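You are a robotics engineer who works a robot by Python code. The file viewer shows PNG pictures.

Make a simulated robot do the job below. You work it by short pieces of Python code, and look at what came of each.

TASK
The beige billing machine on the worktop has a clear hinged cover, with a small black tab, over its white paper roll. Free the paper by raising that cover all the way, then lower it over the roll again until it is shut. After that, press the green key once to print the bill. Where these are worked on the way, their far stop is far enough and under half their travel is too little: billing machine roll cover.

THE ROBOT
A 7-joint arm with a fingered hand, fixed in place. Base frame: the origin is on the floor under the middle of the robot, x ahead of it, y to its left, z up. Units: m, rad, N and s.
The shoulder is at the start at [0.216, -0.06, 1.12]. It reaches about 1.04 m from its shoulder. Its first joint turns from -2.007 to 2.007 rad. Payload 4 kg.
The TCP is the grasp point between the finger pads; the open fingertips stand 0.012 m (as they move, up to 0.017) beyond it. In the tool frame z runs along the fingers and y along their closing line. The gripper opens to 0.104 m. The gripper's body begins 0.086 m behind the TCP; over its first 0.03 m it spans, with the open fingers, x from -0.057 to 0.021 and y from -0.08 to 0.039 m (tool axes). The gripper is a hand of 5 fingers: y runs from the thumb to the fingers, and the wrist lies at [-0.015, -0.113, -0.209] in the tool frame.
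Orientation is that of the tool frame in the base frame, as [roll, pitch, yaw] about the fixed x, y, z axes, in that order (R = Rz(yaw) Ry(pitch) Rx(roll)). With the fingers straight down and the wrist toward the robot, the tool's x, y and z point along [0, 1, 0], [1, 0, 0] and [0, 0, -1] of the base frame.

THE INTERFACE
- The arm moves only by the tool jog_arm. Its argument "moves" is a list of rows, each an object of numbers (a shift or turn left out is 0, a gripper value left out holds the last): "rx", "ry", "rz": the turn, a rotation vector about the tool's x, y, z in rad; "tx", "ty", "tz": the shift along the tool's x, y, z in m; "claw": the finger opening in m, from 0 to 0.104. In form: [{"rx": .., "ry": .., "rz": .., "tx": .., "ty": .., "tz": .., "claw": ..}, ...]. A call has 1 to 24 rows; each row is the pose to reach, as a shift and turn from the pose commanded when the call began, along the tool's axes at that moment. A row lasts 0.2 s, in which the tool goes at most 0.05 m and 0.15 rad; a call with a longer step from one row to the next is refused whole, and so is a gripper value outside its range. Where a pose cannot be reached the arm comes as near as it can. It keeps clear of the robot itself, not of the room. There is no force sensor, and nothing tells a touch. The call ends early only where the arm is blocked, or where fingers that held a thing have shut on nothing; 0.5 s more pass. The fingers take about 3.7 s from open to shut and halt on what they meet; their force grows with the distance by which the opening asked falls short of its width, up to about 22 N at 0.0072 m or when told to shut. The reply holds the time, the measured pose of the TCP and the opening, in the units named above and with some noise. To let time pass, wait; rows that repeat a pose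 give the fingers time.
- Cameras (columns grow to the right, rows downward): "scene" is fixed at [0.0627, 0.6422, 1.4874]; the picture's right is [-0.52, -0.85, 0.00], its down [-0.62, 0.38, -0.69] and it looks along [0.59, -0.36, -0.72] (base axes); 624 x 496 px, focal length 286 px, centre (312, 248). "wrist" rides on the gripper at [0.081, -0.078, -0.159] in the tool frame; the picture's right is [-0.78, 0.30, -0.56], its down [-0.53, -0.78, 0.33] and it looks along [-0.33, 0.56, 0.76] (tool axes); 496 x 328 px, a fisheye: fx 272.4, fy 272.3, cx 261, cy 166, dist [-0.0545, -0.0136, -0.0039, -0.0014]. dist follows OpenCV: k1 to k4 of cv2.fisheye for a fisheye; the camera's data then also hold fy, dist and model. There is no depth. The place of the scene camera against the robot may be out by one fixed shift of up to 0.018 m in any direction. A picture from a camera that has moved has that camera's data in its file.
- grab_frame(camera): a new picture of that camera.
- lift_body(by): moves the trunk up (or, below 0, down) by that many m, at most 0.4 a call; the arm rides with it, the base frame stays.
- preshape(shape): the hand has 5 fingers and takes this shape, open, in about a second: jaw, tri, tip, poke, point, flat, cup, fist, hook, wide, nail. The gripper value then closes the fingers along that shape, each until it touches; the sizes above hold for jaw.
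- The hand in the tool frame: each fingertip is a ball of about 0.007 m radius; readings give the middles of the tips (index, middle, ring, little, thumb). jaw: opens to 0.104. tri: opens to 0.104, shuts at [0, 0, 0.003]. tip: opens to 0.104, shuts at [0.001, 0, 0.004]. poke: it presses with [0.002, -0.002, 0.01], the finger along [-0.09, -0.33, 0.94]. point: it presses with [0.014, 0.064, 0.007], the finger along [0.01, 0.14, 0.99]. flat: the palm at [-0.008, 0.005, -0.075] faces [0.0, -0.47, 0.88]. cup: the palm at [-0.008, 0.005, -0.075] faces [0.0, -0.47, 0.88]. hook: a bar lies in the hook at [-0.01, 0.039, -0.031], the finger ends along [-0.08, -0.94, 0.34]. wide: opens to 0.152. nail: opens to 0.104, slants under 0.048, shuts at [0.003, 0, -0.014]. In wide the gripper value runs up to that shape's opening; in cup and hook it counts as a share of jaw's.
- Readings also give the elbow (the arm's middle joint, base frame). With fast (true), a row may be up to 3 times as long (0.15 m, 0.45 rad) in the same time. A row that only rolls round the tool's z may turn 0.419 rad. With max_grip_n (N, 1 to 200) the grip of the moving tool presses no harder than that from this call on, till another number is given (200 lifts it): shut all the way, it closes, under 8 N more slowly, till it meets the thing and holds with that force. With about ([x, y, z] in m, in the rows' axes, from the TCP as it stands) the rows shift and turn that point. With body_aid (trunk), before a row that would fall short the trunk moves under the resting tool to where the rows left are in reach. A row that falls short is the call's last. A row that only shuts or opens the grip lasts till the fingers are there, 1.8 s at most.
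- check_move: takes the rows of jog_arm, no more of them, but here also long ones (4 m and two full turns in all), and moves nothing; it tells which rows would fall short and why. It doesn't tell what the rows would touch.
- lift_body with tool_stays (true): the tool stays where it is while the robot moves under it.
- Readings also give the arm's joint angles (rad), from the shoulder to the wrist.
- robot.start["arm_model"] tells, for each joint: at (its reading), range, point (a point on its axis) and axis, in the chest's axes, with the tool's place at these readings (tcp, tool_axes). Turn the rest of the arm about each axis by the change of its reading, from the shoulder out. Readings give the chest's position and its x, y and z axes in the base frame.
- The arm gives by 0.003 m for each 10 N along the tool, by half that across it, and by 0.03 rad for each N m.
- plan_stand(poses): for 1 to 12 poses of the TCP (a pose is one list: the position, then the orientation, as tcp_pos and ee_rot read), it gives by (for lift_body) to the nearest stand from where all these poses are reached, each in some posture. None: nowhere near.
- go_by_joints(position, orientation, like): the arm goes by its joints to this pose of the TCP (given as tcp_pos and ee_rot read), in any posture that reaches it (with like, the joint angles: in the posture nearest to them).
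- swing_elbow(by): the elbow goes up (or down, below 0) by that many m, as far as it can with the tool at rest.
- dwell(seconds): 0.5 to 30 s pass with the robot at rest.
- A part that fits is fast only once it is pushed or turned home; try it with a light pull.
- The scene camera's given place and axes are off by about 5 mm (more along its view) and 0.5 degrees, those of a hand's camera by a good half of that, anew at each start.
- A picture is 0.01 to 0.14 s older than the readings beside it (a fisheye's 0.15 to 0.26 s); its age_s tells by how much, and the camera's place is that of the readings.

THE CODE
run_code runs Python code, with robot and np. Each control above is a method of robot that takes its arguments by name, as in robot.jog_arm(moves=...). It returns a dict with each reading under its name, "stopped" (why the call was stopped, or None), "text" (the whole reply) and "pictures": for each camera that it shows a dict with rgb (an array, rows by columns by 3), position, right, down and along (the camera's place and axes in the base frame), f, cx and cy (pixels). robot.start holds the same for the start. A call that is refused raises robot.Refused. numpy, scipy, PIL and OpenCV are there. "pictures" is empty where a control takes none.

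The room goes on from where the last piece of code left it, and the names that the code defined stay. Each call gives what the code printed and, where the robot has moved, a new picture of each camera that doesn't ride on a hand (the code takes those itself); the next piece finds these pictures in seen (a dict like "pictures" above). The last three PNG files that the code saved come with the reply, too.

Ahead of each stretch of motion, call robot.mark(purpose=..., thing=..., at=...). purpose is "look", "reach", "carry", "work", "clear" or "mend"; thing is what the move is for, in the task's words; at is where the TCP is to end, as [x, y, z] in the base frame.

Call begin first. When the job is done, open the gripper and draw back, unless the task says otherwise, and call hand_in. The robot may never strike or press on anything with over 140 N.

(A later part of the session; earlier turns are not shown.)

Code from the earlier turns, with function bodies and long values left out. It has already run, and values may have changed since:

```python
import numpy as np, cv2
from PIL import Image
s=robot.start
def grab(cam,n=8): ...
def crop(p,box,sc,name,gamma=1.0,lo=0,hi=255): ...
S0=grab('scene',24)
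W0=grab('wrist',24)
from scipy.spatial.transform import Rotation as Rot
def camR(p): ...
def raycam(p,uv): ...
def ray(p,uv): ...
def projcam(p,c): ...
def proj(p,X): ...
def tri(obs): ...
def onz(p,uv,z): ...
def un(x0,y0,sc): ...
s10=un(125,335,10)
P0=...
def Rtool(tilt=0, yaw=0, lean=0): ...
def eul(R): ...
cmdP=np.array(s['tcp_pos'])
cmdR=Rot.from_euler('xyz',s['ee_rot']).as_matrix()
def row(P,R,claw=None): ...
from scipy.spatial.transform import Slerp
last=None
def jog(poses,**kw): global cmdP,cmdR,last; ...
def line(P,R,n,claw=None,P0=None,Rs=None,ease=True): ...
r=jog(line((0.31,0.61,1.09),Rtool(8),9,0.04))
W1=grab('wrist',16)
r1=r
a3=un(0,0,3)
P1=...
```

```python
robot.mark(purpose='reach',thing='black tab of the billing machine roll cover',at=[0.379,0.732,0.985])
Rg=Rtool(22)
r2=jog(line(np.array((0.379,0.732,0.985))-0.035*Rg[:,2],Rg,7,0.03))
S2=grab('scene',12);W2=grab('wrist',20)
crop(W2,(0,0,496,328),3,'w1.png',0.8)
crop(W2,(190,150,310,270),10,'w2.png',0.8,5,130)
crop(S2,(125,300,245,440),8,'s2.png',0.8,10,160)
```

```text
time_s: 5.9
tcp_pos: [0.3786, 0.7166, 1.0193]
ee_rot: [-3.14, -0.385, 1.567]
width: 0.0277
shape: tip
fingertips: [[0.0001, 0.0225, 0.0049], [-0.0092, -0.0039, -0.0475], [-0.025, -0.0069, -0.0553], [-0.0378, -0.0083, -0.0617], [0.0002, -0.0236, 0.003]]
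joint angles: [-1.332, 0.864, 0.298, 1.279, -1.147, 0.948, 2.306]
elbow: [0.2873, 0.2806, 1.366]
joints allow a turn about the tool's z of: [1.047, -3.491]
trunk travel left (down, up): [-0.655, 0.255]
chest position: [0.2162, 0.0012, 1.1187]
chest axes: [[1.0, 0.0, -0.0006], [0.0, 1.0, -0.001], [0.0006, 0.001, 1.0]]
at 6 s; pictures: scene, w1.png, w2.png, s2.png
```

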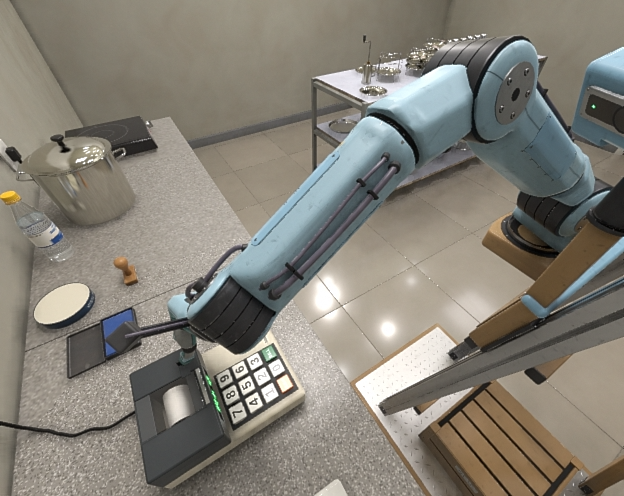

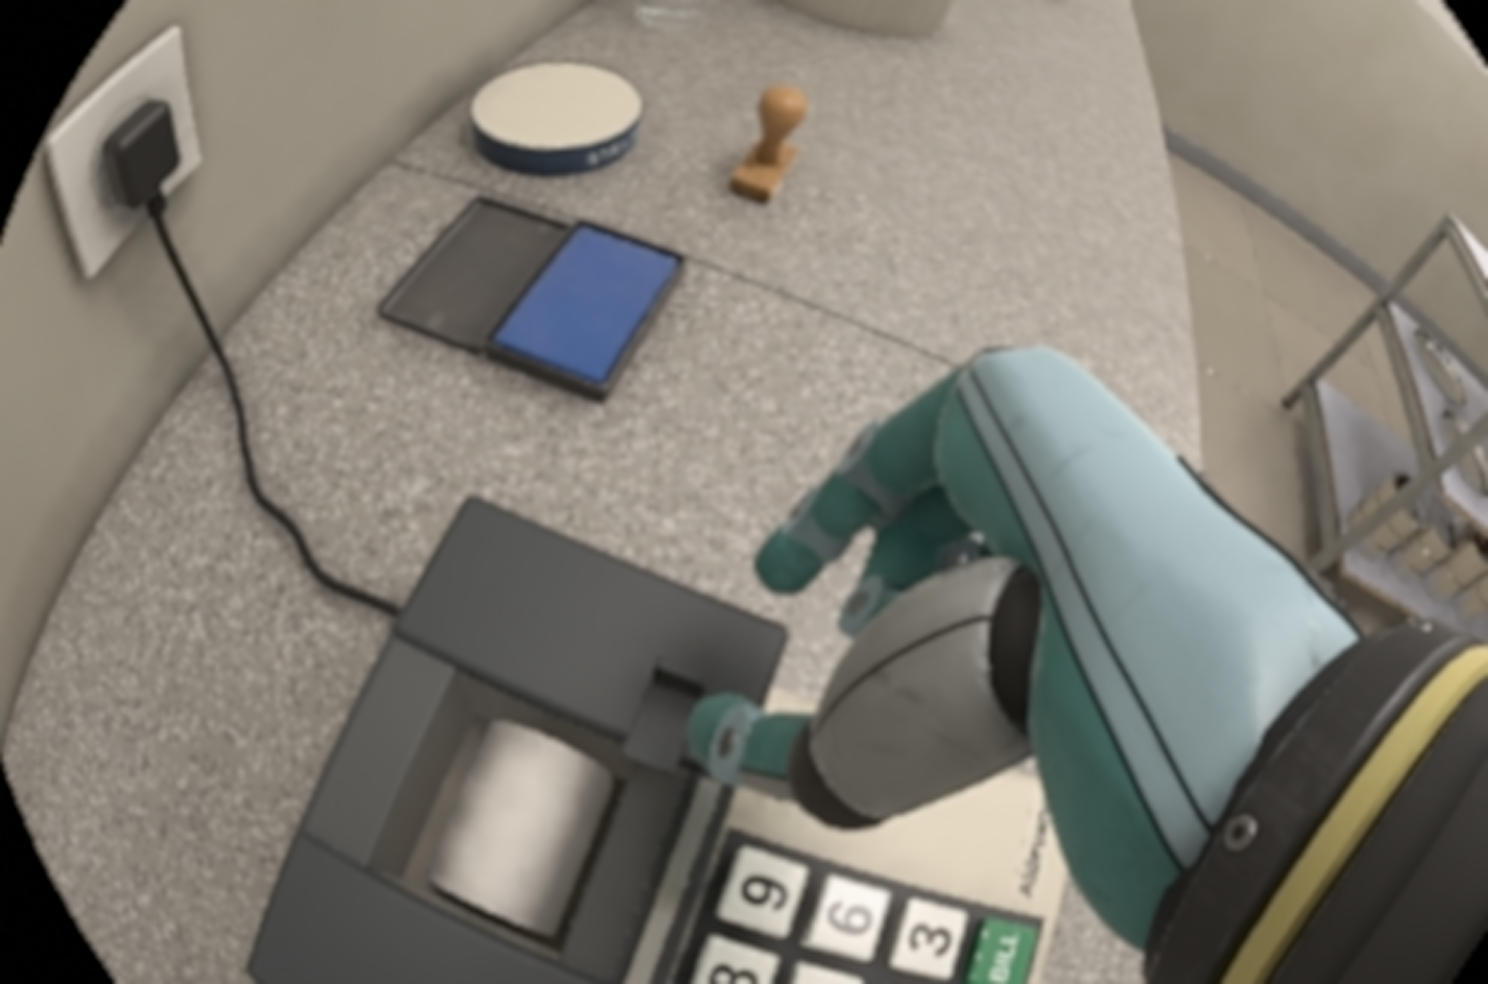

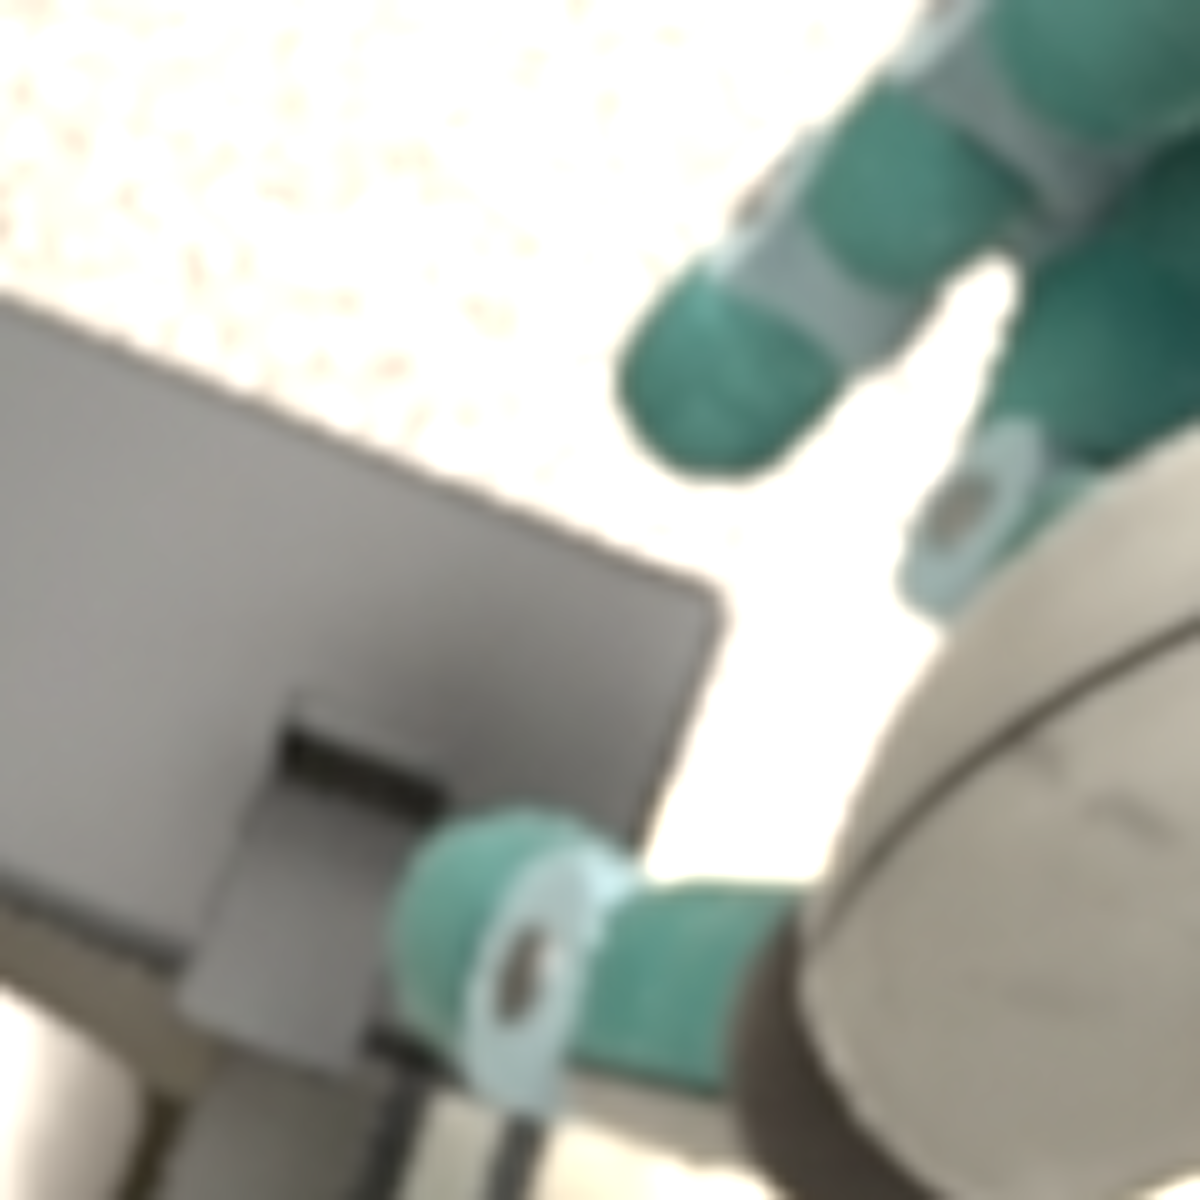

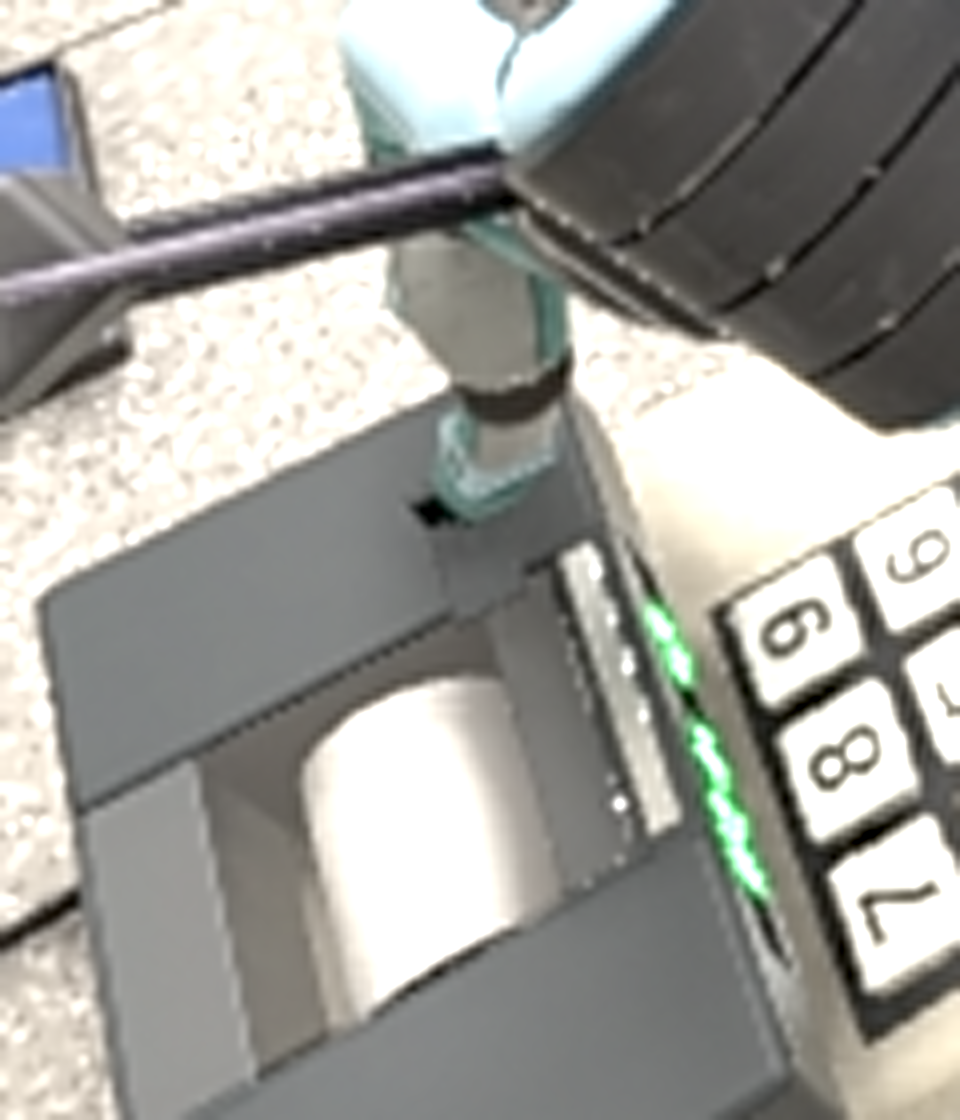

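```python
from scipy.optimize import least_squares
def ortho(p,c,half,res,ax=((1,0,0),(0,1,0)),gray=True):
    n=int(round(half/res)); g=np.arange(-n,n+1)*res
    U,V=np.meshgrid(g,g); X=np.array(c)+U[...,None]*np.array(ax[0])+V[...,None]*np.array(ax[1])
    uv=proj(p,X.reshape(-1,3)).reshape(2*n+1,2*n+1,2).astype(np.float32)
    im=p['rgbf'].astype(np.float32); im=im.mean(2) if gray else im
    return cv2.remap(im,uv[...,0],uv[...,1],cv2.INTER_CUBIC)
def match(ref,p,c,half,res,srch,bl):
    f=lambda a: cv2.GaussianBlur(a,(0,0),bl/res)-cv2.GaussianBlur(a,(0,0),5*bl/res)
    a=f(ortho(ref,c,half,res)); b=f(ortho(p,c,half+srch,res))
    m=cv2.matchTemplate(b,a,cv2.TM_CCOEFF_NORMED); j,i=np.unravel_index(m.argmax(),m.shape)
    if not(0<i<m.shape[1]-1 and 0<j<m.shape[0]-1): return None,0
    di=(m[j,i-1]-m[j,i+1])/(2*(m[j,i-1]-2*m[j,i]+m[j,i+1])); dj=(m[j-1,i]-m[j+1,i])/(2*(m[j-1,i]-2*m[j,i]+m[j+1,i]))
    k=(m.shape[0]-1)/2
    return proj(p,np.array(c)+[(i+di-k)*res,(j+dj-k)*res,0])[0],m.max()
views={'S':S0,'W0':W0,'W1':W1,'W2':W2}
tracks=[]
seeds=[((x,y,0.926),0.014,0.0005,0.02 ,0.001) for x in (0.266,0.300,0.334) for y in (0.59,0.621,0.651,0.682)]
seeds+=[((x,y,0.871),0.025,0.001,0.025,0.002) for x,y in [(0.49,0.65),(0.55,0.63),(0.59,0.635),(0.58,0.58),(0.49,0.59),(0.52,0.72),(0.58,0.70),(0.52,0.78),(0.52,0.85),(0.58,0.80),(0.66,0.79),(0.65,0.70),(0.47,0.9),(0.4,0.92),(0.7,0.62),(0.52,0.92),(0.59,0.92),(0.75,0.7)]]
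for c,half,res,sr,bl in seeds:
    o={'W1':proj(W1,c)[0]};sc={}
    for k in('S','W0','W2'):
        uv,m=match(W1,views[k],c,half,res,sr if k=='S' else 0.01,bl);sc[k]=round(float(m),2)
        if uv is not None and m>0.7 and uv[1]<views[k]['rgb'].shape[0]-12: o[k]=uv
    print(c,sc)
    if len(o)>=2: tracks.append((np.array(c),o,0.3))
for k,(a,b) in P0.items():
    if k in('FR','RR','FL','RL','tab'):
        o={'S':a,'W0':b,'W1':P1[k]}
        if k=='FR':o['W2']=un(190,150,10)(718,598)
        if k=='RR':o['W2']=a3(472,498)
        if k=='tab':o['W2']=un(190,150,10)(360,779)
        tracks.append((tri([(W1,P1[k]),(W0,b)])[0],o,0.8 if k!='tab' else 0.4))
```

```text
(0.266, 0.59, 0.926) {'S': 0.88, 'W0': 0.9, 'W2': 0.0}
(0.266, 0.621, 0.926) {'S': 0.88, 'W0': 0.92, 'W2': 0.0}
(0.266, 0.651, 0.926) {'S': 0.91, 'W0': 0.91, 'W2': 0.0}
(0.266, 0.682, 0.926) {'S': 0.9, 'W0': 0.9, 'W2': 0.0}
(0.3, 0.59, 0.926) {'S': 0.85, 'W0': 0.76, 'W2': 0.36}
(0.3, 0.621, 0.926) {'S': 0.86, 'W0': 0.82, 'W2': 0.31}
(0.3, 0.651, 0.926) {'S': 0.82, 'W0': 0.82, 'W2': 0.44}
(0.3, 0.682, 0.926) {'S': 0.89, 'W0': 0.89, 'W2': 0.51}
(0.334, 0.59, 0.926) {'S': 0.86, 'W0': 0.71, 'W2': 0.68}
(0.334, 0.621, 0.926) {'S': 0.74, 'W0': 0.71, 'W2': 0.8}
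(0.334, 0.651, 0.926) {'S': 0.8, 'W0': 0.8, 'W2': 0.92}
(0.334, 0.682, 0.926) {'S': 0.9, 'W0': 0.89, 'W2': 0.91}
(0.49, 0.65, 0.871) {'S': 0.96, 'W0': 0.98, 'W2': 0.28}
(0.55, 0.63, 0.871) {'S': 0.94, 'W0': 0.94, 'W2': 0.11}
(0.59, 0.635, 0.871) {'S': 0.93, 'W0': 0.96, 'W2': 0.0}
(0.58, 0.58, 0.871) {'S': 0.96, 'W0': 0.99, 'W2': 0.0}
(0.49, 0.59, 0.871) {'S': 0.97, 'W0': 0.99, 'W2': 0.0}
(0.52, 0.72, 0.871) {'S': 0.88, 'W0': 0.86, 'W2': 0.21}
(0.58, 0.7, 0.871) {'S': 0.75, 'W0': 0.85, 'W2': 0.24}
(0.52, 0.78, 0.871) {'S': 0.85, 'W0': 0.79, 'W2': 0.9}
(0.52, 0.85, 0.871) {'S': 0.93, 'W0': 0.94, 'W2': 0.94}
(0.58, 0.8, 0.871) {'S': 0.92, 'W0': 0.93, 'W2': 0.91}
(0.66, 0.79, 0.871) {'S': 0.87, 'W0': 0.9, 'W2': 0.96}
(0.65, 0.7, 0.871) {'S': 0.9, 'W0': 0.95, 'W2': 0.93}
(0.47, 0.9, 0.871) {'S': 0.92, 'W0': 0.0, 'W2': 0.96}
(0.4, 0.92, 0.871) {'S': 0.98, 'W0': 0.95, 'W2': 0.99}
(0.7, 0.62, 0.871) {'S': 0.75, 'W0': 0.85, 'W2': 0.46}
(0.52, 0.92, 0.871) {'S': 0.95, 'W0': 0.96, 'W2': 0.98}
(0.59, 0.92, 0.871) {'S': 0.92, 'W0': 0.75, 'W2': 0.89}
(0.75, 0.7, 0.871) {'S': 0.79, 'W0': 0.93, 'W2': 0.85}
at 6 s; pictures: none, as the robot has not moved
```

```python
def toolpose(r): return np.array(r['tcp_pos']),Rot.from_euler('xyz',r['ee_rot']).as_matrix()
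# nominal camera mount in tool
Ms=[]
for W,r in((W0,s),(W1,r1),(W2,r2)):
    P,R=toolpose(r);Ms.append((R.T@(W['position']-P),R.T@camR(W)));print(Ms[-1][0],Rot.from_matrix(Ms[-1][1]).as_rotvec())
Mt=np.mean([m[0] for m in Ms],0);MR=Rot.from_matrix([m[1] for m in Ms]).mean().as_matrix()
def adj(p,d):
    q=dict(p);R=camR(p);q['position']=p['position']+R@d[:3];R=R@Rot.from_rotvec(d[3:]).as_matrix()
    q['right'],q['down'],q['along']=R.T;return q
WT=dict(W2);WT['position']=Mt;WT['right'],WT['down'],WT['along']=MR.T
b10=un(190,150,10)
tipobs=[(r2['fingertips'][0],b10(718,380)),(r1['fingertips'][0],a3(794,547))]
print([(proj(WT,a),b) for a,b in tipobs], proj(WT,r2['fingertips'][4]),b10(500,925))
def mk(x):
    V={'S':adj(S0,x[:6])}
    for i,k in enumerate(('W0','W1','W2')): V[k]=adj(views[k],x[6:12]+x[12+6*i:18+6*i])
    return V
def res(x):
    V=mk(x);X=x[31:].reshape(-1,3);o=[x[:3]/0.012,x[3:6]/0.009,x[6:9]/0.003,x[9:12]/0.005]
    for i in range(3): o+=[x[12+6*i:15+6*i]/0.0004,x[15+6*i:18+6*i]/0.001]
    for k in V:
        idx=[i for i,t in enumerate(tracks) if k in t[1]]
        o.append(((proj(V[k],X[idx])-[tracks[i][1][k] for i in idx])/np.array([[tracks[i][2]] for i in idx])).ravel())
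    o.append(np.array([(X[i,2]-x[30])/0.0005 for i,t in enumerate(tracks) if abs(t[0][2]-0.871)<1e-6 and not (0.5<t[0][0]<0.7 and t[0][1]>0.785)]))
    wt=adj(WT,x[6:12])
    for a,b in tipobs:o.append((proj(wt,a)[0]-b)/1.2)
    return np.concatenate(o)
x0=np.r_[np.zeros(30),0.871,np.ravel([t[0] for t in tracks])]
sol=least_squares(res,x0,x_scale=0.001);sol=least_squares(res,sol.x,loss='soft_l1',x_scale=0.001)
x=sol.x;print(x[:30].reshape(-1,6),x[30],np.sqrt(np.mean(sol.fun**2)))
C=np.linalg.inv(sol.jac.T@sol.jac);sd=np.sqrt(np.diag(C));print(sd[:12],sd[-3:])
V=mk(x);dS=x[:6].copy();dW=x[6:12].copy()
for t,X in zip(tracks,x[31:].reshape(-1,3)):
    if t[0][2]>0.9: print(t[0],X,{k:(proj(V[k],X)[0]-u).round(1).tolist() for k,u in t[1].items()})
print(sol.fun[-4:])
```

```text
[ 0.0809 -0.0787 -0.1597] [-0.6744  0.6725  2.5069]
[ 0.0821 -0.0774 -0.1593] [-0.6743  0.672   2.5065]
[ 0.0822 -0.0777 -0.1586] [-0.6735  0.6729  2.5067]
[(array([[263.2001, 192.4438]]), array([261.35, 187.55])), (array([[266.026 , 186.3437]]), array([264.3333, 182.    ]))] [[245.0797 246.4216]] [239.55 242.05]
[[ 0.0041 -0.0063  0.0041  0.0005 -0.0147  0.0107]
 [ 0.0016  0.0022 -0.0071 -0.0031 -0.0019 -0.0032]
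 [-0.      0.0001 -0.0001 -0.0002  0.     -0.    ]
 [-0.0001 -0.0003  0.0001  0.0009 -0.0001 -0.    ]
 [ 0.0002  0.0002 -0.0001 -0.0006  0.     -0.0001]] 0.8751734561754826 0.5679713932131076
[0.0018 0.0022 0.0042 0.0037 0.0034 0.0029 0.0009 0.001  0.0047 0.003  0.0028 0.0026] [0.0029 0.001  0.0052]
[0.266 0.59  0.926] [0.2602 0.589  0.9305] {'W1': [-0.0, -0.0], 'S': [0.1, -0.0], 'W0': [-0.0, -0.0]}
[0.266 0.621 0.926] [0.2602 0.62   0.9305] {'W1': [0.0, -0.0], 'S': [0.0, 0.0], 'W0': [-0.1, 0.0]}
[0.266 0.651 0.926] [0.26   0.6502 0.9307] {'W1': [0.0, -0.0], 'S': [0.0, -0.0], 'W0': [-0.1, 0.0]}
[0.266 0.682 0.926] [0.2601 0.6812 0.9301] {'W1': [0.1, -0.0], 'S': [-0.0, 0.0], 'W0': [-0.1, 0.0]}
[0.3   0.59  0.926] [0.2944 0.5891 0.9309] {'W1': [0.1, -0.1], 'S': [0.1, 0.1], 'W0': [-0.2, 0.0]}
[0.3   0.621 0.926] [0.2943 0.6201 0.9304] {'W1': [0.1, -0.1], 'S': [0.1, 0.1], 'W0': [-0.1, 0.0]}
[0.3   0.651 0.926] [0.2942 0.6502 0.9303] {'W1': [0.1, -0.1], 'S': [0.1, 0.0], 'W0': [-0.1, -0.0]}
[0.3   0.682 0.926] [0.2943 0.6812 0.9296] {'W1': [0.1, -0.1], 'S': [0.0, 0.1], 'W0': [-0.2, 0.0]}
[0.334 0.59  0.926] [0.3286 0.5889 0.9276] {'W1': [-0.4, 0.3], 'S': [-0.1, -0.2], 'W0': [0.4, -0.1]}
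[0.334 0.621 0.926] [0.3285 0.62   0.9289] {'W1': [-0.0, 0.1], 'S': [-0.0, -0.1], 'W0': [0.1, -0.1], 'W2': [-0.1, 0.0]}
[0.334 0.651 0.926] [0.3285 0.6504 0.9286] {'W1': [-0.2, 0.0], 'S': [-0.0, -0.0], 'W0': [0.1, 0.0], 'W2': [0.1, -0.0]}
[0.334 0.682 0.926] [0.3286 0.6816 0.9285] {'W1': [-0.1, -0.0], 'S': [-0.1, 0.1], 'W0': [0.1, 0.1], 'W2': [0.1, 0.0]}
[0.4084 0.7097 0.9685] [0.4033 0.7096 0.9711] {'S': [-0.1, 0.0], 'W0': [0.3, 0.0], 'W1': [0.4, -0.4], 'W2': [-0.3, 0.4]}
[0.4059 0.815  0.974 ] [0.4061 0.8212 0.9669] {'S': [0.5, -0.3], 'W0': [0.2, 0.5], 'W1': [-0.1, -0.2], 'W2': [-0.4, -0.1]}
[0.2362 0.7104 0.9649] [0.2295 0.7101 0.968 ] {'S': [-0.6, 0.1], 'W0': [-0.1, 0.1], 'W1': [0.3, 0.1]}
[0.2357 0.818  0.9669] [0.2293 0.822  0.9652] {'S': [0.6, -0.0], 'W0': [-0.4, 0.2], 'W1': [-0.2, -0.5]}
[0.3765 0.7336 0.9797] [0.3703 0.7339 0.9827] {'S': [-0.0, 0.1], 'W0': [-0.1, 0.0], 'W1': [-0.2, 0.1], 'W2': [0.2, -0.1]}
[ 0.1356  0.3031 -0.0374  0.0413]
at 6 s; pictures: none, as the robot has not moved
```

```python
def cropim(p,box,sc,gamma=1.0,lo=0,hi=255):
    a=p['rgbf'][box[1]:box[3],box[0]:box[2]]
    a=cv2.resize(a.astype(np.float32),None,fx=sc,fy=sc,interpolation=cv2.INTER_CUBIC)
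    return np.ascontiguousarray((np.clip((a-lo)/(hi-lo),0,1)**gamma*255).astype(np.uint8))
def topx(uv,box,sc): return ((np.array(uv)-box[:2]+.5)*sc-.5)
def sph(p,X,r):
    d=X-p['position'];d/=np.linalg.norm(d);a=np.cross(d,[1,0,0.]);a/=np.linalg.norm(a);b=np.cross(d,a)
    t=np.linspace(0,2*np.pi,40);return proj(p,X+r*(np.outer(np.cos(t),a)+np.outer(np.sin(t),b)))
def tipsW(r):
    P,R=toolpose(r);return P+np.array(r['fingertips'])@R.T
def drawtips(im,p,r,box,sc,idx=(0,4),col=(255,0,0)):
    for X in tipsW(r)[list(idx)]:
        cv2.polylines(im,[topx(sph(p,X,0.007),box,sc).round().astype(np.int32)],True,col,1,cv2.LINE_AA)
box=(365,190,495,320);im=cropim(S0,box,10,0.7);drawtips(im,V['S'],s,box,10,range(5));Image.fromarray(im).save('a.png')
box=(190,110,340,320);im=cropim(W0,box,6,0.7,0,180);drawtips(im,V['W0'],s,box,6,range(5));drawtips(im,W0,s,box,6,(0,4),(255,255,0));Image.fromarray(im).save('b.png')
box=(205,150,305,275);ims=[]
for k,r in(('W1',r1),('W2',r2)):
    im=cropim(views[k],box,8,0.7,0,180);drawtips(im,V[k],r,box,8);drawtips(im,views[k],r,box,8,(0,4),(255,255,0));ims.append(im)
Image.fromarray(np.hstack(ims)).save('c.png')
```

```text
at 6 s; pictures: a.png, b.png, c.png
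```

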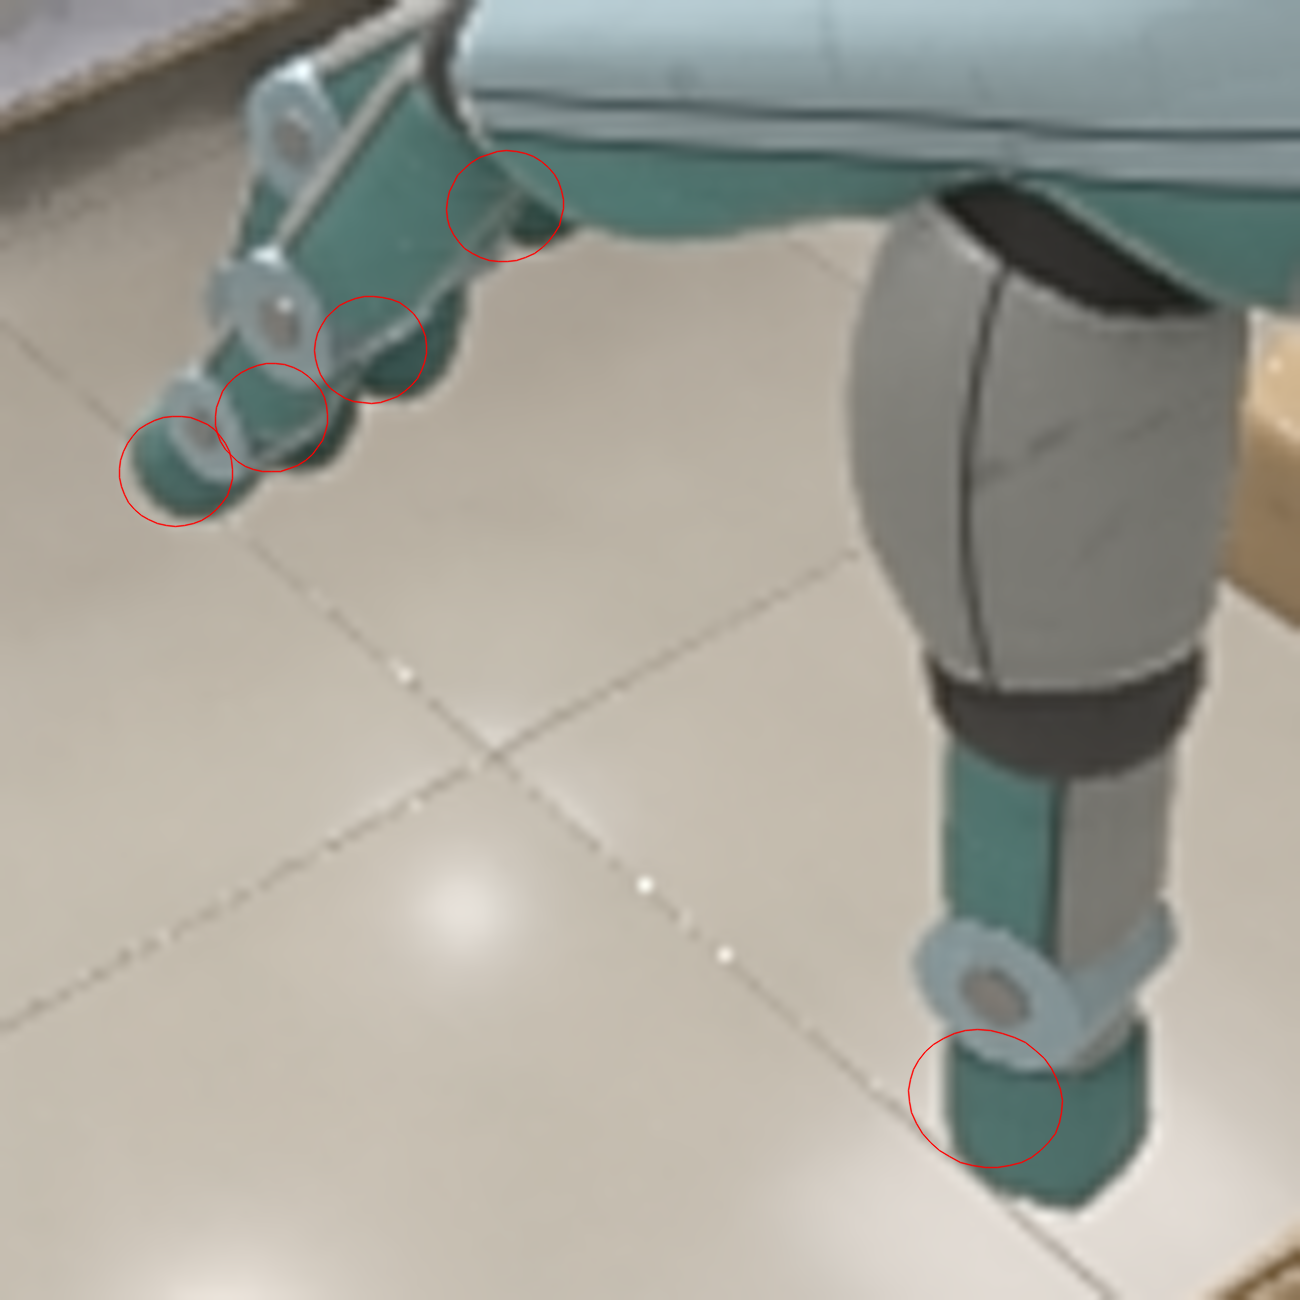

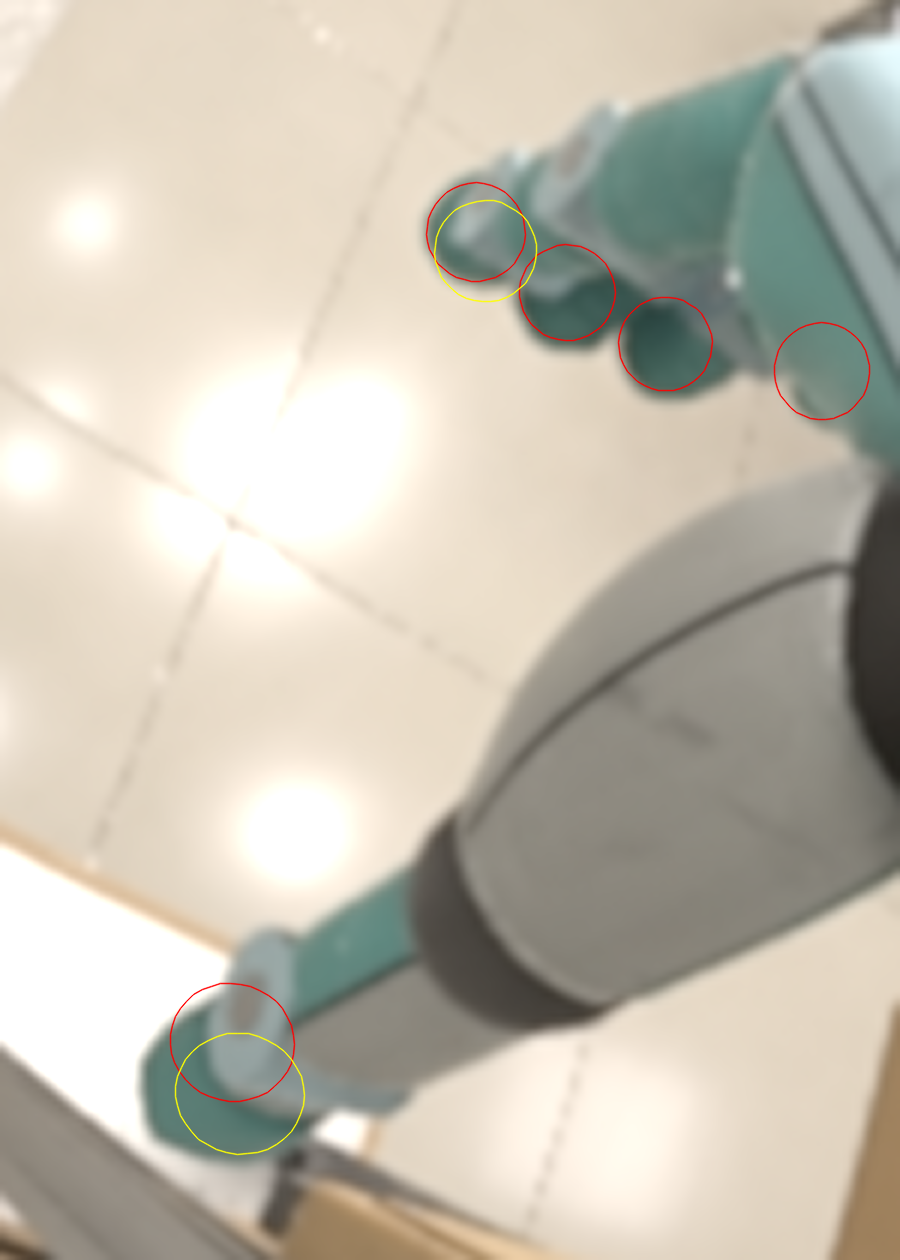

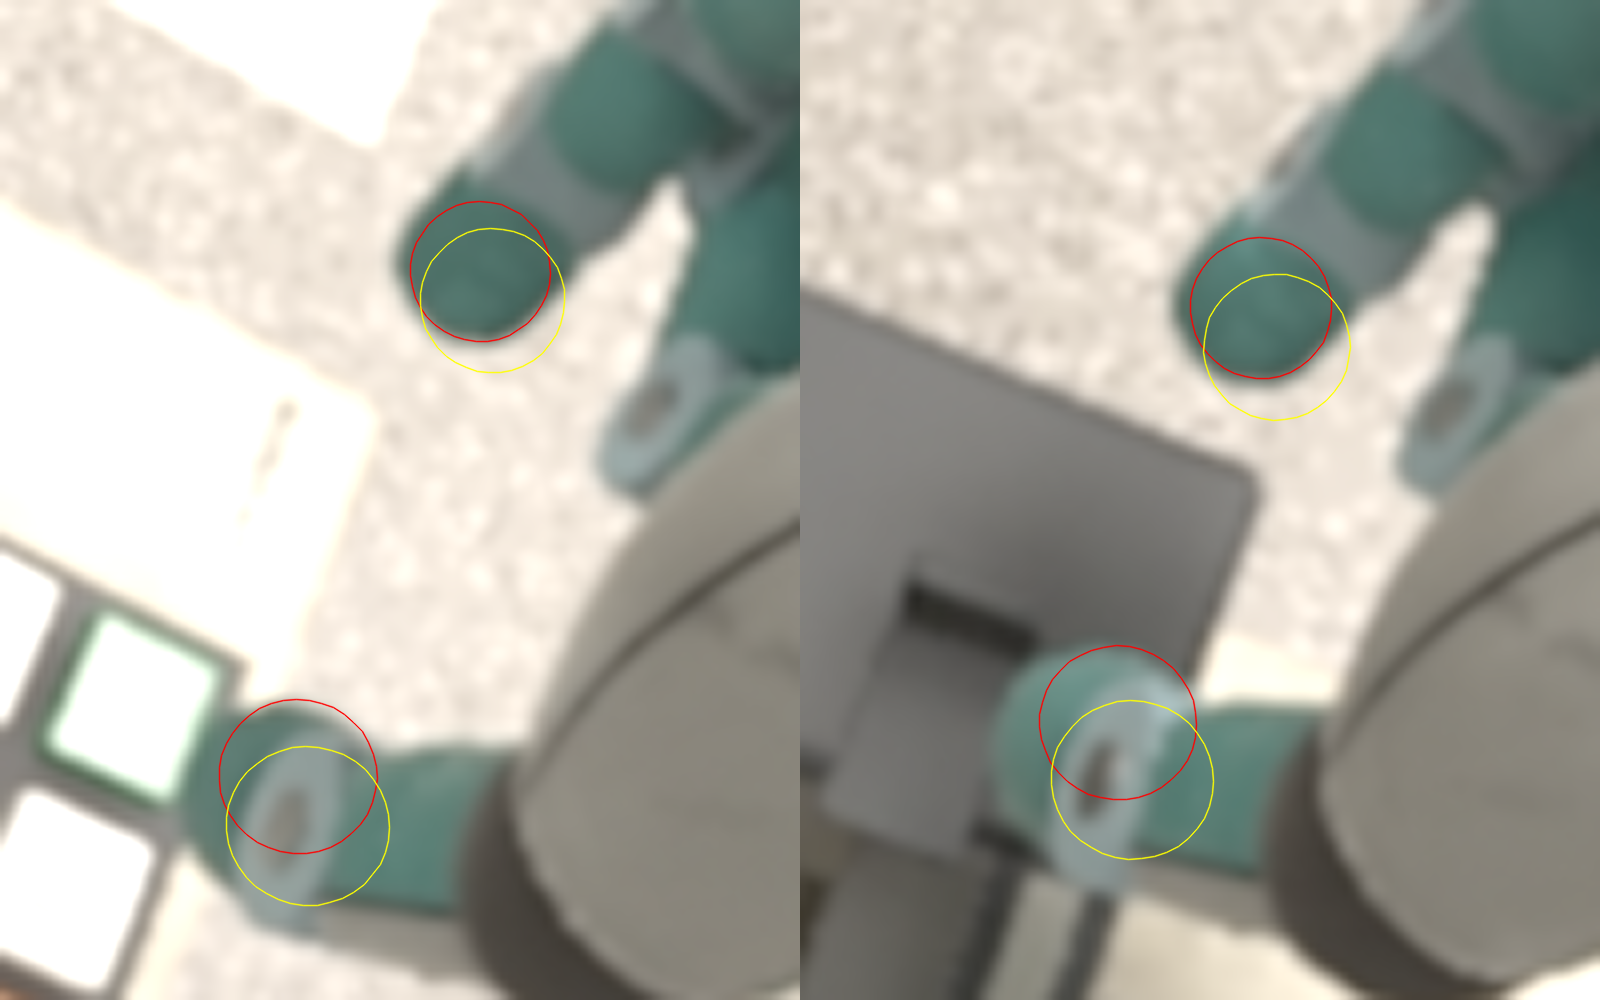

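```python
sa=un(365,190,10);wb=un(190,110,6)
T0=tipsW(s)
extra=[('S',T0[0],sa(190,462),1.0),('S',T0[1],sa(300,415),1.5),('S',T0[2],sa(406,345),1.5),('S',T0[4],sa(1035,1115),3),
('W0',T0[0],wb(478,238),1.2),('W0',T0[1],wb(568,300),1.2),('W0',T0[2],wb(672,350),1.2),('W0',T0[4],wb(222,1070),3)]
def res2(x):
    V=mk(x);return np.concatenate([res(x)]+[(proj(V[k],X)[0]-u)/sg for k,X,u,sg in extra])
sol=least_squares(res2,x,x_scale=0.001)
x=sol.x;print(x[:30].reshape(-1,6),x[30],np.sqrt(np.mean(sol.fun**2)))
C=np.linalg.inv(sol.jac.T@sol.jac);sd=np.sqrt(np.diag(C));print(sd[:12],sd[-3:])
V=mk(x);dS=x[:6].copy();dW=x[6:12].copy()
for t,X in zip(tracks,x[31:].reshape(-1,3)):
    if t[0][2]>0.9: print(t[0],X)
print(sol.fun[-20:])
c14=un(100,110,14);c7=un(20,85,7)
F={'tab top rear in':{'S':s10(511,283),'W1':c14(540,341),'W2':b10(287,722)},
'tab bot rear in':{'S':s10(538,313),'W1':c14(527,416),'W2':b10(273,772)},
'tab top front in':{'S':s10(601,237),'W1':c14(696,431),'W2':b10(450,787)},
'tab bot front in':{'S':s10(624,266),'W1':c14(675,502)},
'tab top rear out':{'W1':c14(562,308),'W2':b10(302,685)},
'arm rear in':{'S':s10(570,428),'W1':c14(383,640),'W2':b10(178,1015)},
'arm front in':{'S':s10(658,385),'W1':c14(533,718),'W2':b10(348,1080)},
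'cover RR':{'S':s10(100,665),'W1':c7(441,272),'W2':a3(395,632)},
'cover RL':{'S':s10(170,1095),'W1':c7(222,580),'W2':a3(304,833)},
'well RR':{'S':s10(243,598),'W1':c7(520,335),'W2':a3(455,668)},
'well RL':{'S':s10(322,1000),'W1':c7(312,648),'W2':a3(365,864)},
'cover FL':{'S':s10(805,720),'W1':c7(668,905)},
}
for k,o in F.items(): print(k,*tri([(V[v],u) for v,u in o.items()]))
ims=[]
for k in('S','W1','W2'):
    a=ortho(V[k],(0.345,0.765,0.972),0.07,0.00025,((1,0,0),(0,-1,0)),False)
    ims.append((np.clip((a-10)/130,0,1)**0.8*255).astype(np.uint8))
Image.fromarray(np.hstack(ims)).save('a.png')
```

```text
[[ 0.0028 -0.0059  0.0081  0.0008 -0.0152  0.0087]
 [ 0.0018  0.0019 -0.0028 -0.0027 -0.003  -0.0041]
 [-0.     -0.0001 -0.0001  0.     -0.0002  0.0002]
 [-0.0004 -0.0004  0.0002  0.001  -0.0003 -0.0002]
 [ 0.0004  0.0003 -0.0001 -0.0007  0.0002 -0.0002]] 0.8713958938432762 0.5559442170324241
[0.0013 0.0015 0.0018 0.0032 0.0025 0.0021 0.0006 0.0007 0.0019 0.0026 0.0022 0.0022] [0.0015 0.0008 0.0027]
[0.266 0.59  0.926] [0.2629 0.5885 0.927 ]
[0.266 0.621 0.926] [0.2628 0.6196 0.927 ]
[0.266 0.651 0.926] [0.2627 0.6497 0.9272]
[0.266 0.682 0.926] [0.2626 0.6807 0.9267]
[0.3   0.59  0.926] [0.2971 0.5887 0.9273]
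[0.3   0.621 0.926] [0.2971 0.6197 0.9269]
[0.3   0.651 0.926] [0.2969 0.6498 0.9269]
[0.3   0.682 0.926] [0.2969 0.6809 0.9262]
[0.334 0.59  0.926] [0.3312 0.5886 0.9245]
[0.334 0.621 0.926] [0.3313 0.6197 0.9252]
[0.334 0.651 0.926] [0.3313 0.6501 0.9249]
[0.334 0.682 0.926] [0.3313 0.6814 0.9248]
[0.4084 0.7097 0.9685] [0.4061 0.7094 0.9673]
[0.4059 0.815  0.974 ] [0.4087 0.8212 0.9632]
[0.2362 0.7104 0.9649] [0.232  0.7096 0.9646]
[0.2357 0.818  0.9669] [0.2316 0.8216 0.9619]
[0.3765 0.7336 0.9797] [0.373  0.7338 0.979 ]
[ 0.2388  1.1451  0.1179  0.7817  0.4952  0.624  -0.5889 -0.0393 -0.9899  0.0645 -0.5625 -0.3364 -0.047  -0.4419  0.3728 -0.494  -0.2035 -0.1697  0.3327
 -0.4063]
tab top rear in [0.373  0.7413 0.9852] [array([ 0.1, -0.1]), array([-0.1,  0.1]), array([-0.1, -0.1])]
tab bot rear in [0.3725 0.7413 0.9728] [array([-0.1, -0.1]), array([-0. ,  0.3]), array([-0. , -0.1])]
tab top front in [0.3746 0.7263 0.9821] [array([0., 0.]), array([-0.4,  0.2]), array([ 0.6, -0.3])]
tab bot front in [0.3748 0.7265 0.9692] [array([-0.1,  0. ]), array([0.1, 0.1])]
tab top rear out [0.3763 0.7411 0.9862] [array([-0.1,  0. ]), array([ 0.1, -0.1])]
arm rear in [0.3485 0.741  0.973 ] [array([0.2, 0. ]), array([ 0.1, -0.3]), array([-0.2,  0.1])]
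arm front in [0.349  0.726  0.9723] [array([ 0. , -0.4]), array([-0.1,  0.4]), array([-0.5, -0. ])]
cover RR [0.3551 0.8201 0.9654] [array([0.1, 0.1]), array([-0.3, -0.2]), array([0.5, 0.1])]
cover RL [0.2839 0.8192 0.9669] [array([ 0.2, -0.2]), array([-0. ,  0.3]), array([-0.4, -0.4])]
well RR [0.3531 0.7973 0.9664] [array([0. , 0.1]), array([-0. , -0.1]), array([0.1, 0.1])]
well RL [0.2853 0.7978 0.9644] [array([0.1, 0.1]), array([-0.2, -0.4]), array([0.4, 0.2])]
cover FL [0.2822 0.7191 0.9709] [array([ 0.7, -0.3]), array([-0.8, -0.6])]
at 6 s; pictures: a.png
```

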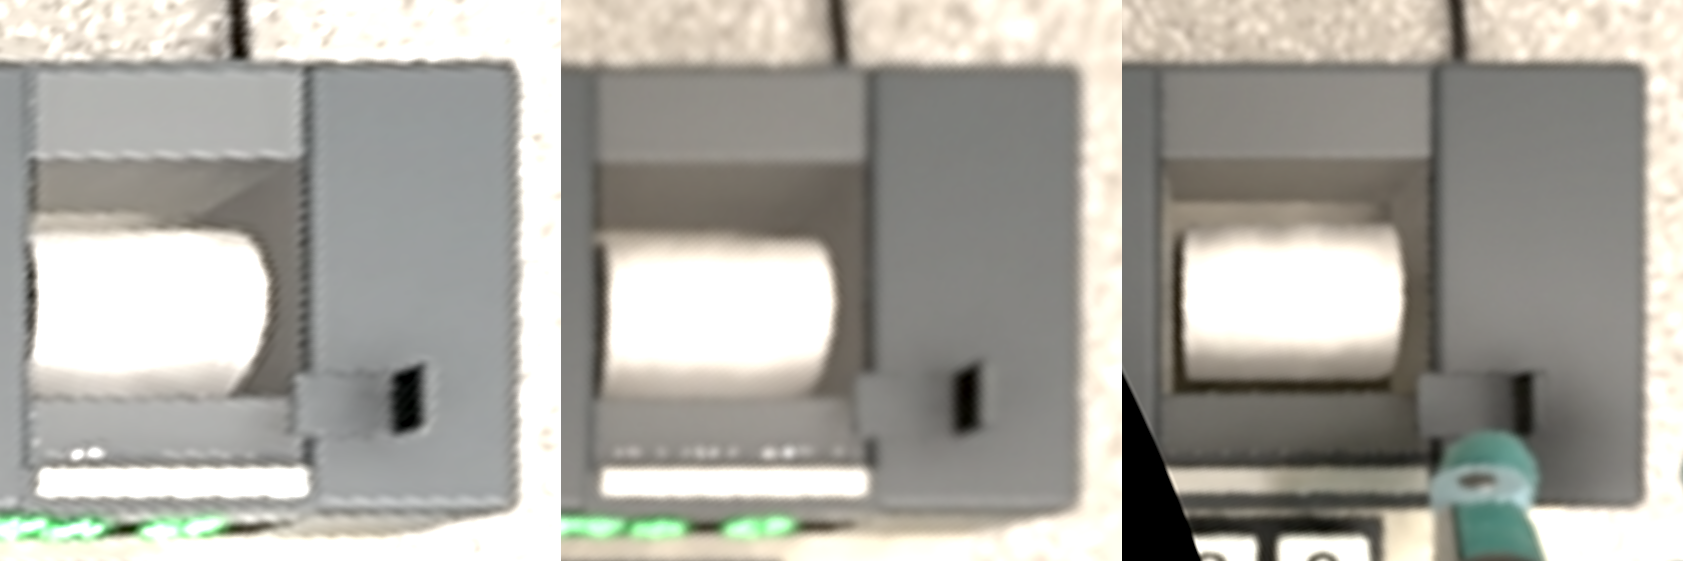

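```python
def toolfromcam(W):
    R=camR(W)@MR.T;return W['position']-R@Mt,R
Pm,Rm=toolfromcam(W2);bias=Pm-cmdP;print(Pm,bias,Rot.from_matrix(Rm@cmdR.T).as_rotvec())
G=np.array([0.3752,0.7305,0.9838])
robot.mark(purpose='reach',thing='black tab of the billing machine roll cover',at=G.tolist())
r3=jog(line(G-bias,Rg,5,0.018),max_grip_n=12)
S3=grab('scene',12);W3=grab('wrist',20)
print(toolfromcam(W3)[0])
def boxpts(lo,hi):
    c=np.array([[x,y,z] for x in(lo[0],hi[0]) for y in(lo[1],hi[1]) for z in(lo[2],hi[2])])
    E=[(i,j) for i in range(8) for j in range(i) if bin(i^j).count('1')==1];return c,E
H=np.array([0,0.819,0.968])
def rotc(X,th,H_=None):
    H_=H if H_ is None else H_
    return (np.array(X)-H_)@Rot.from_euler('x',-th,degrees=True).as_matrix().T+H_
def drawcover(im,p,box,sc,th):
    for lo,hi,col in(((0.373,0.7262,0.9725),(0.377,0.7412,0.985),(255,255,0)),((0.3488,0.7262,0.9725),(0.373,0.7412,0.9725),(0,255,255)),((0.283,0.720,0.969),(0.354,0.820,0.969),(255,0,255))):
        c,E=boxpts(lo,hi);c=rotc(c,th)
        for i,j in E:
            cv2.polylines(im,[topx(proj(p,np.linspace(c[i],c[j],8)),box,sc).round().astype(np.int32)],False,col,1,cv2.LINE_AA)
box=(190,160,310,280);im=cropim(W3,box,9,0.7,5,130);im2=im.copy();p=adj(W3,dW);drawtips(im2,p,r3,box,9);drawcover(im2,p,box,9,0);Image.fromarray(np.hstack([im,im2])).save('a.png')
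```

```text
[0.3789 0.7173 1.019 ] [-0.0001 -0.0015  0.0015] [ 0.0015  0.0012 -0.0031]
time_s: 7.5
tcp_pos: [0.3723, 0.731, 0.9827]
ee_rot: [-3.14, -0.385, 1.569]
width: 0.016
shape: tip
fingertips: [[0.0001, 0.0166, 0.0041], [-0.0092, -0.0039, -0.0475], [-0.025, -0.0069, -0.0553], [-0.0357, -0.0077, -0.0622], [0.0004, -0.0168, 0.0034]]
joint angles: [-1.36, 0.937, 0.278, 1.227, -1.161, 0.932, 2.332]
elbow: [0.2817, 0.2992, 1.3372]
joints allow a turn about the tool's z of: [0.873, -3.316]
trunk travel left (down, up): [-0.655, 0.255]
chest position: [0.2162, 0.0012, 1.1187]
chest axes: [[1.0, 0.0, -0.0006], [0.0, 1.0, -0.001], [0.0006, 0.001, 1.0]]
[0.373  0.7302 0.9828]
at 7 s; pictures: scene
```

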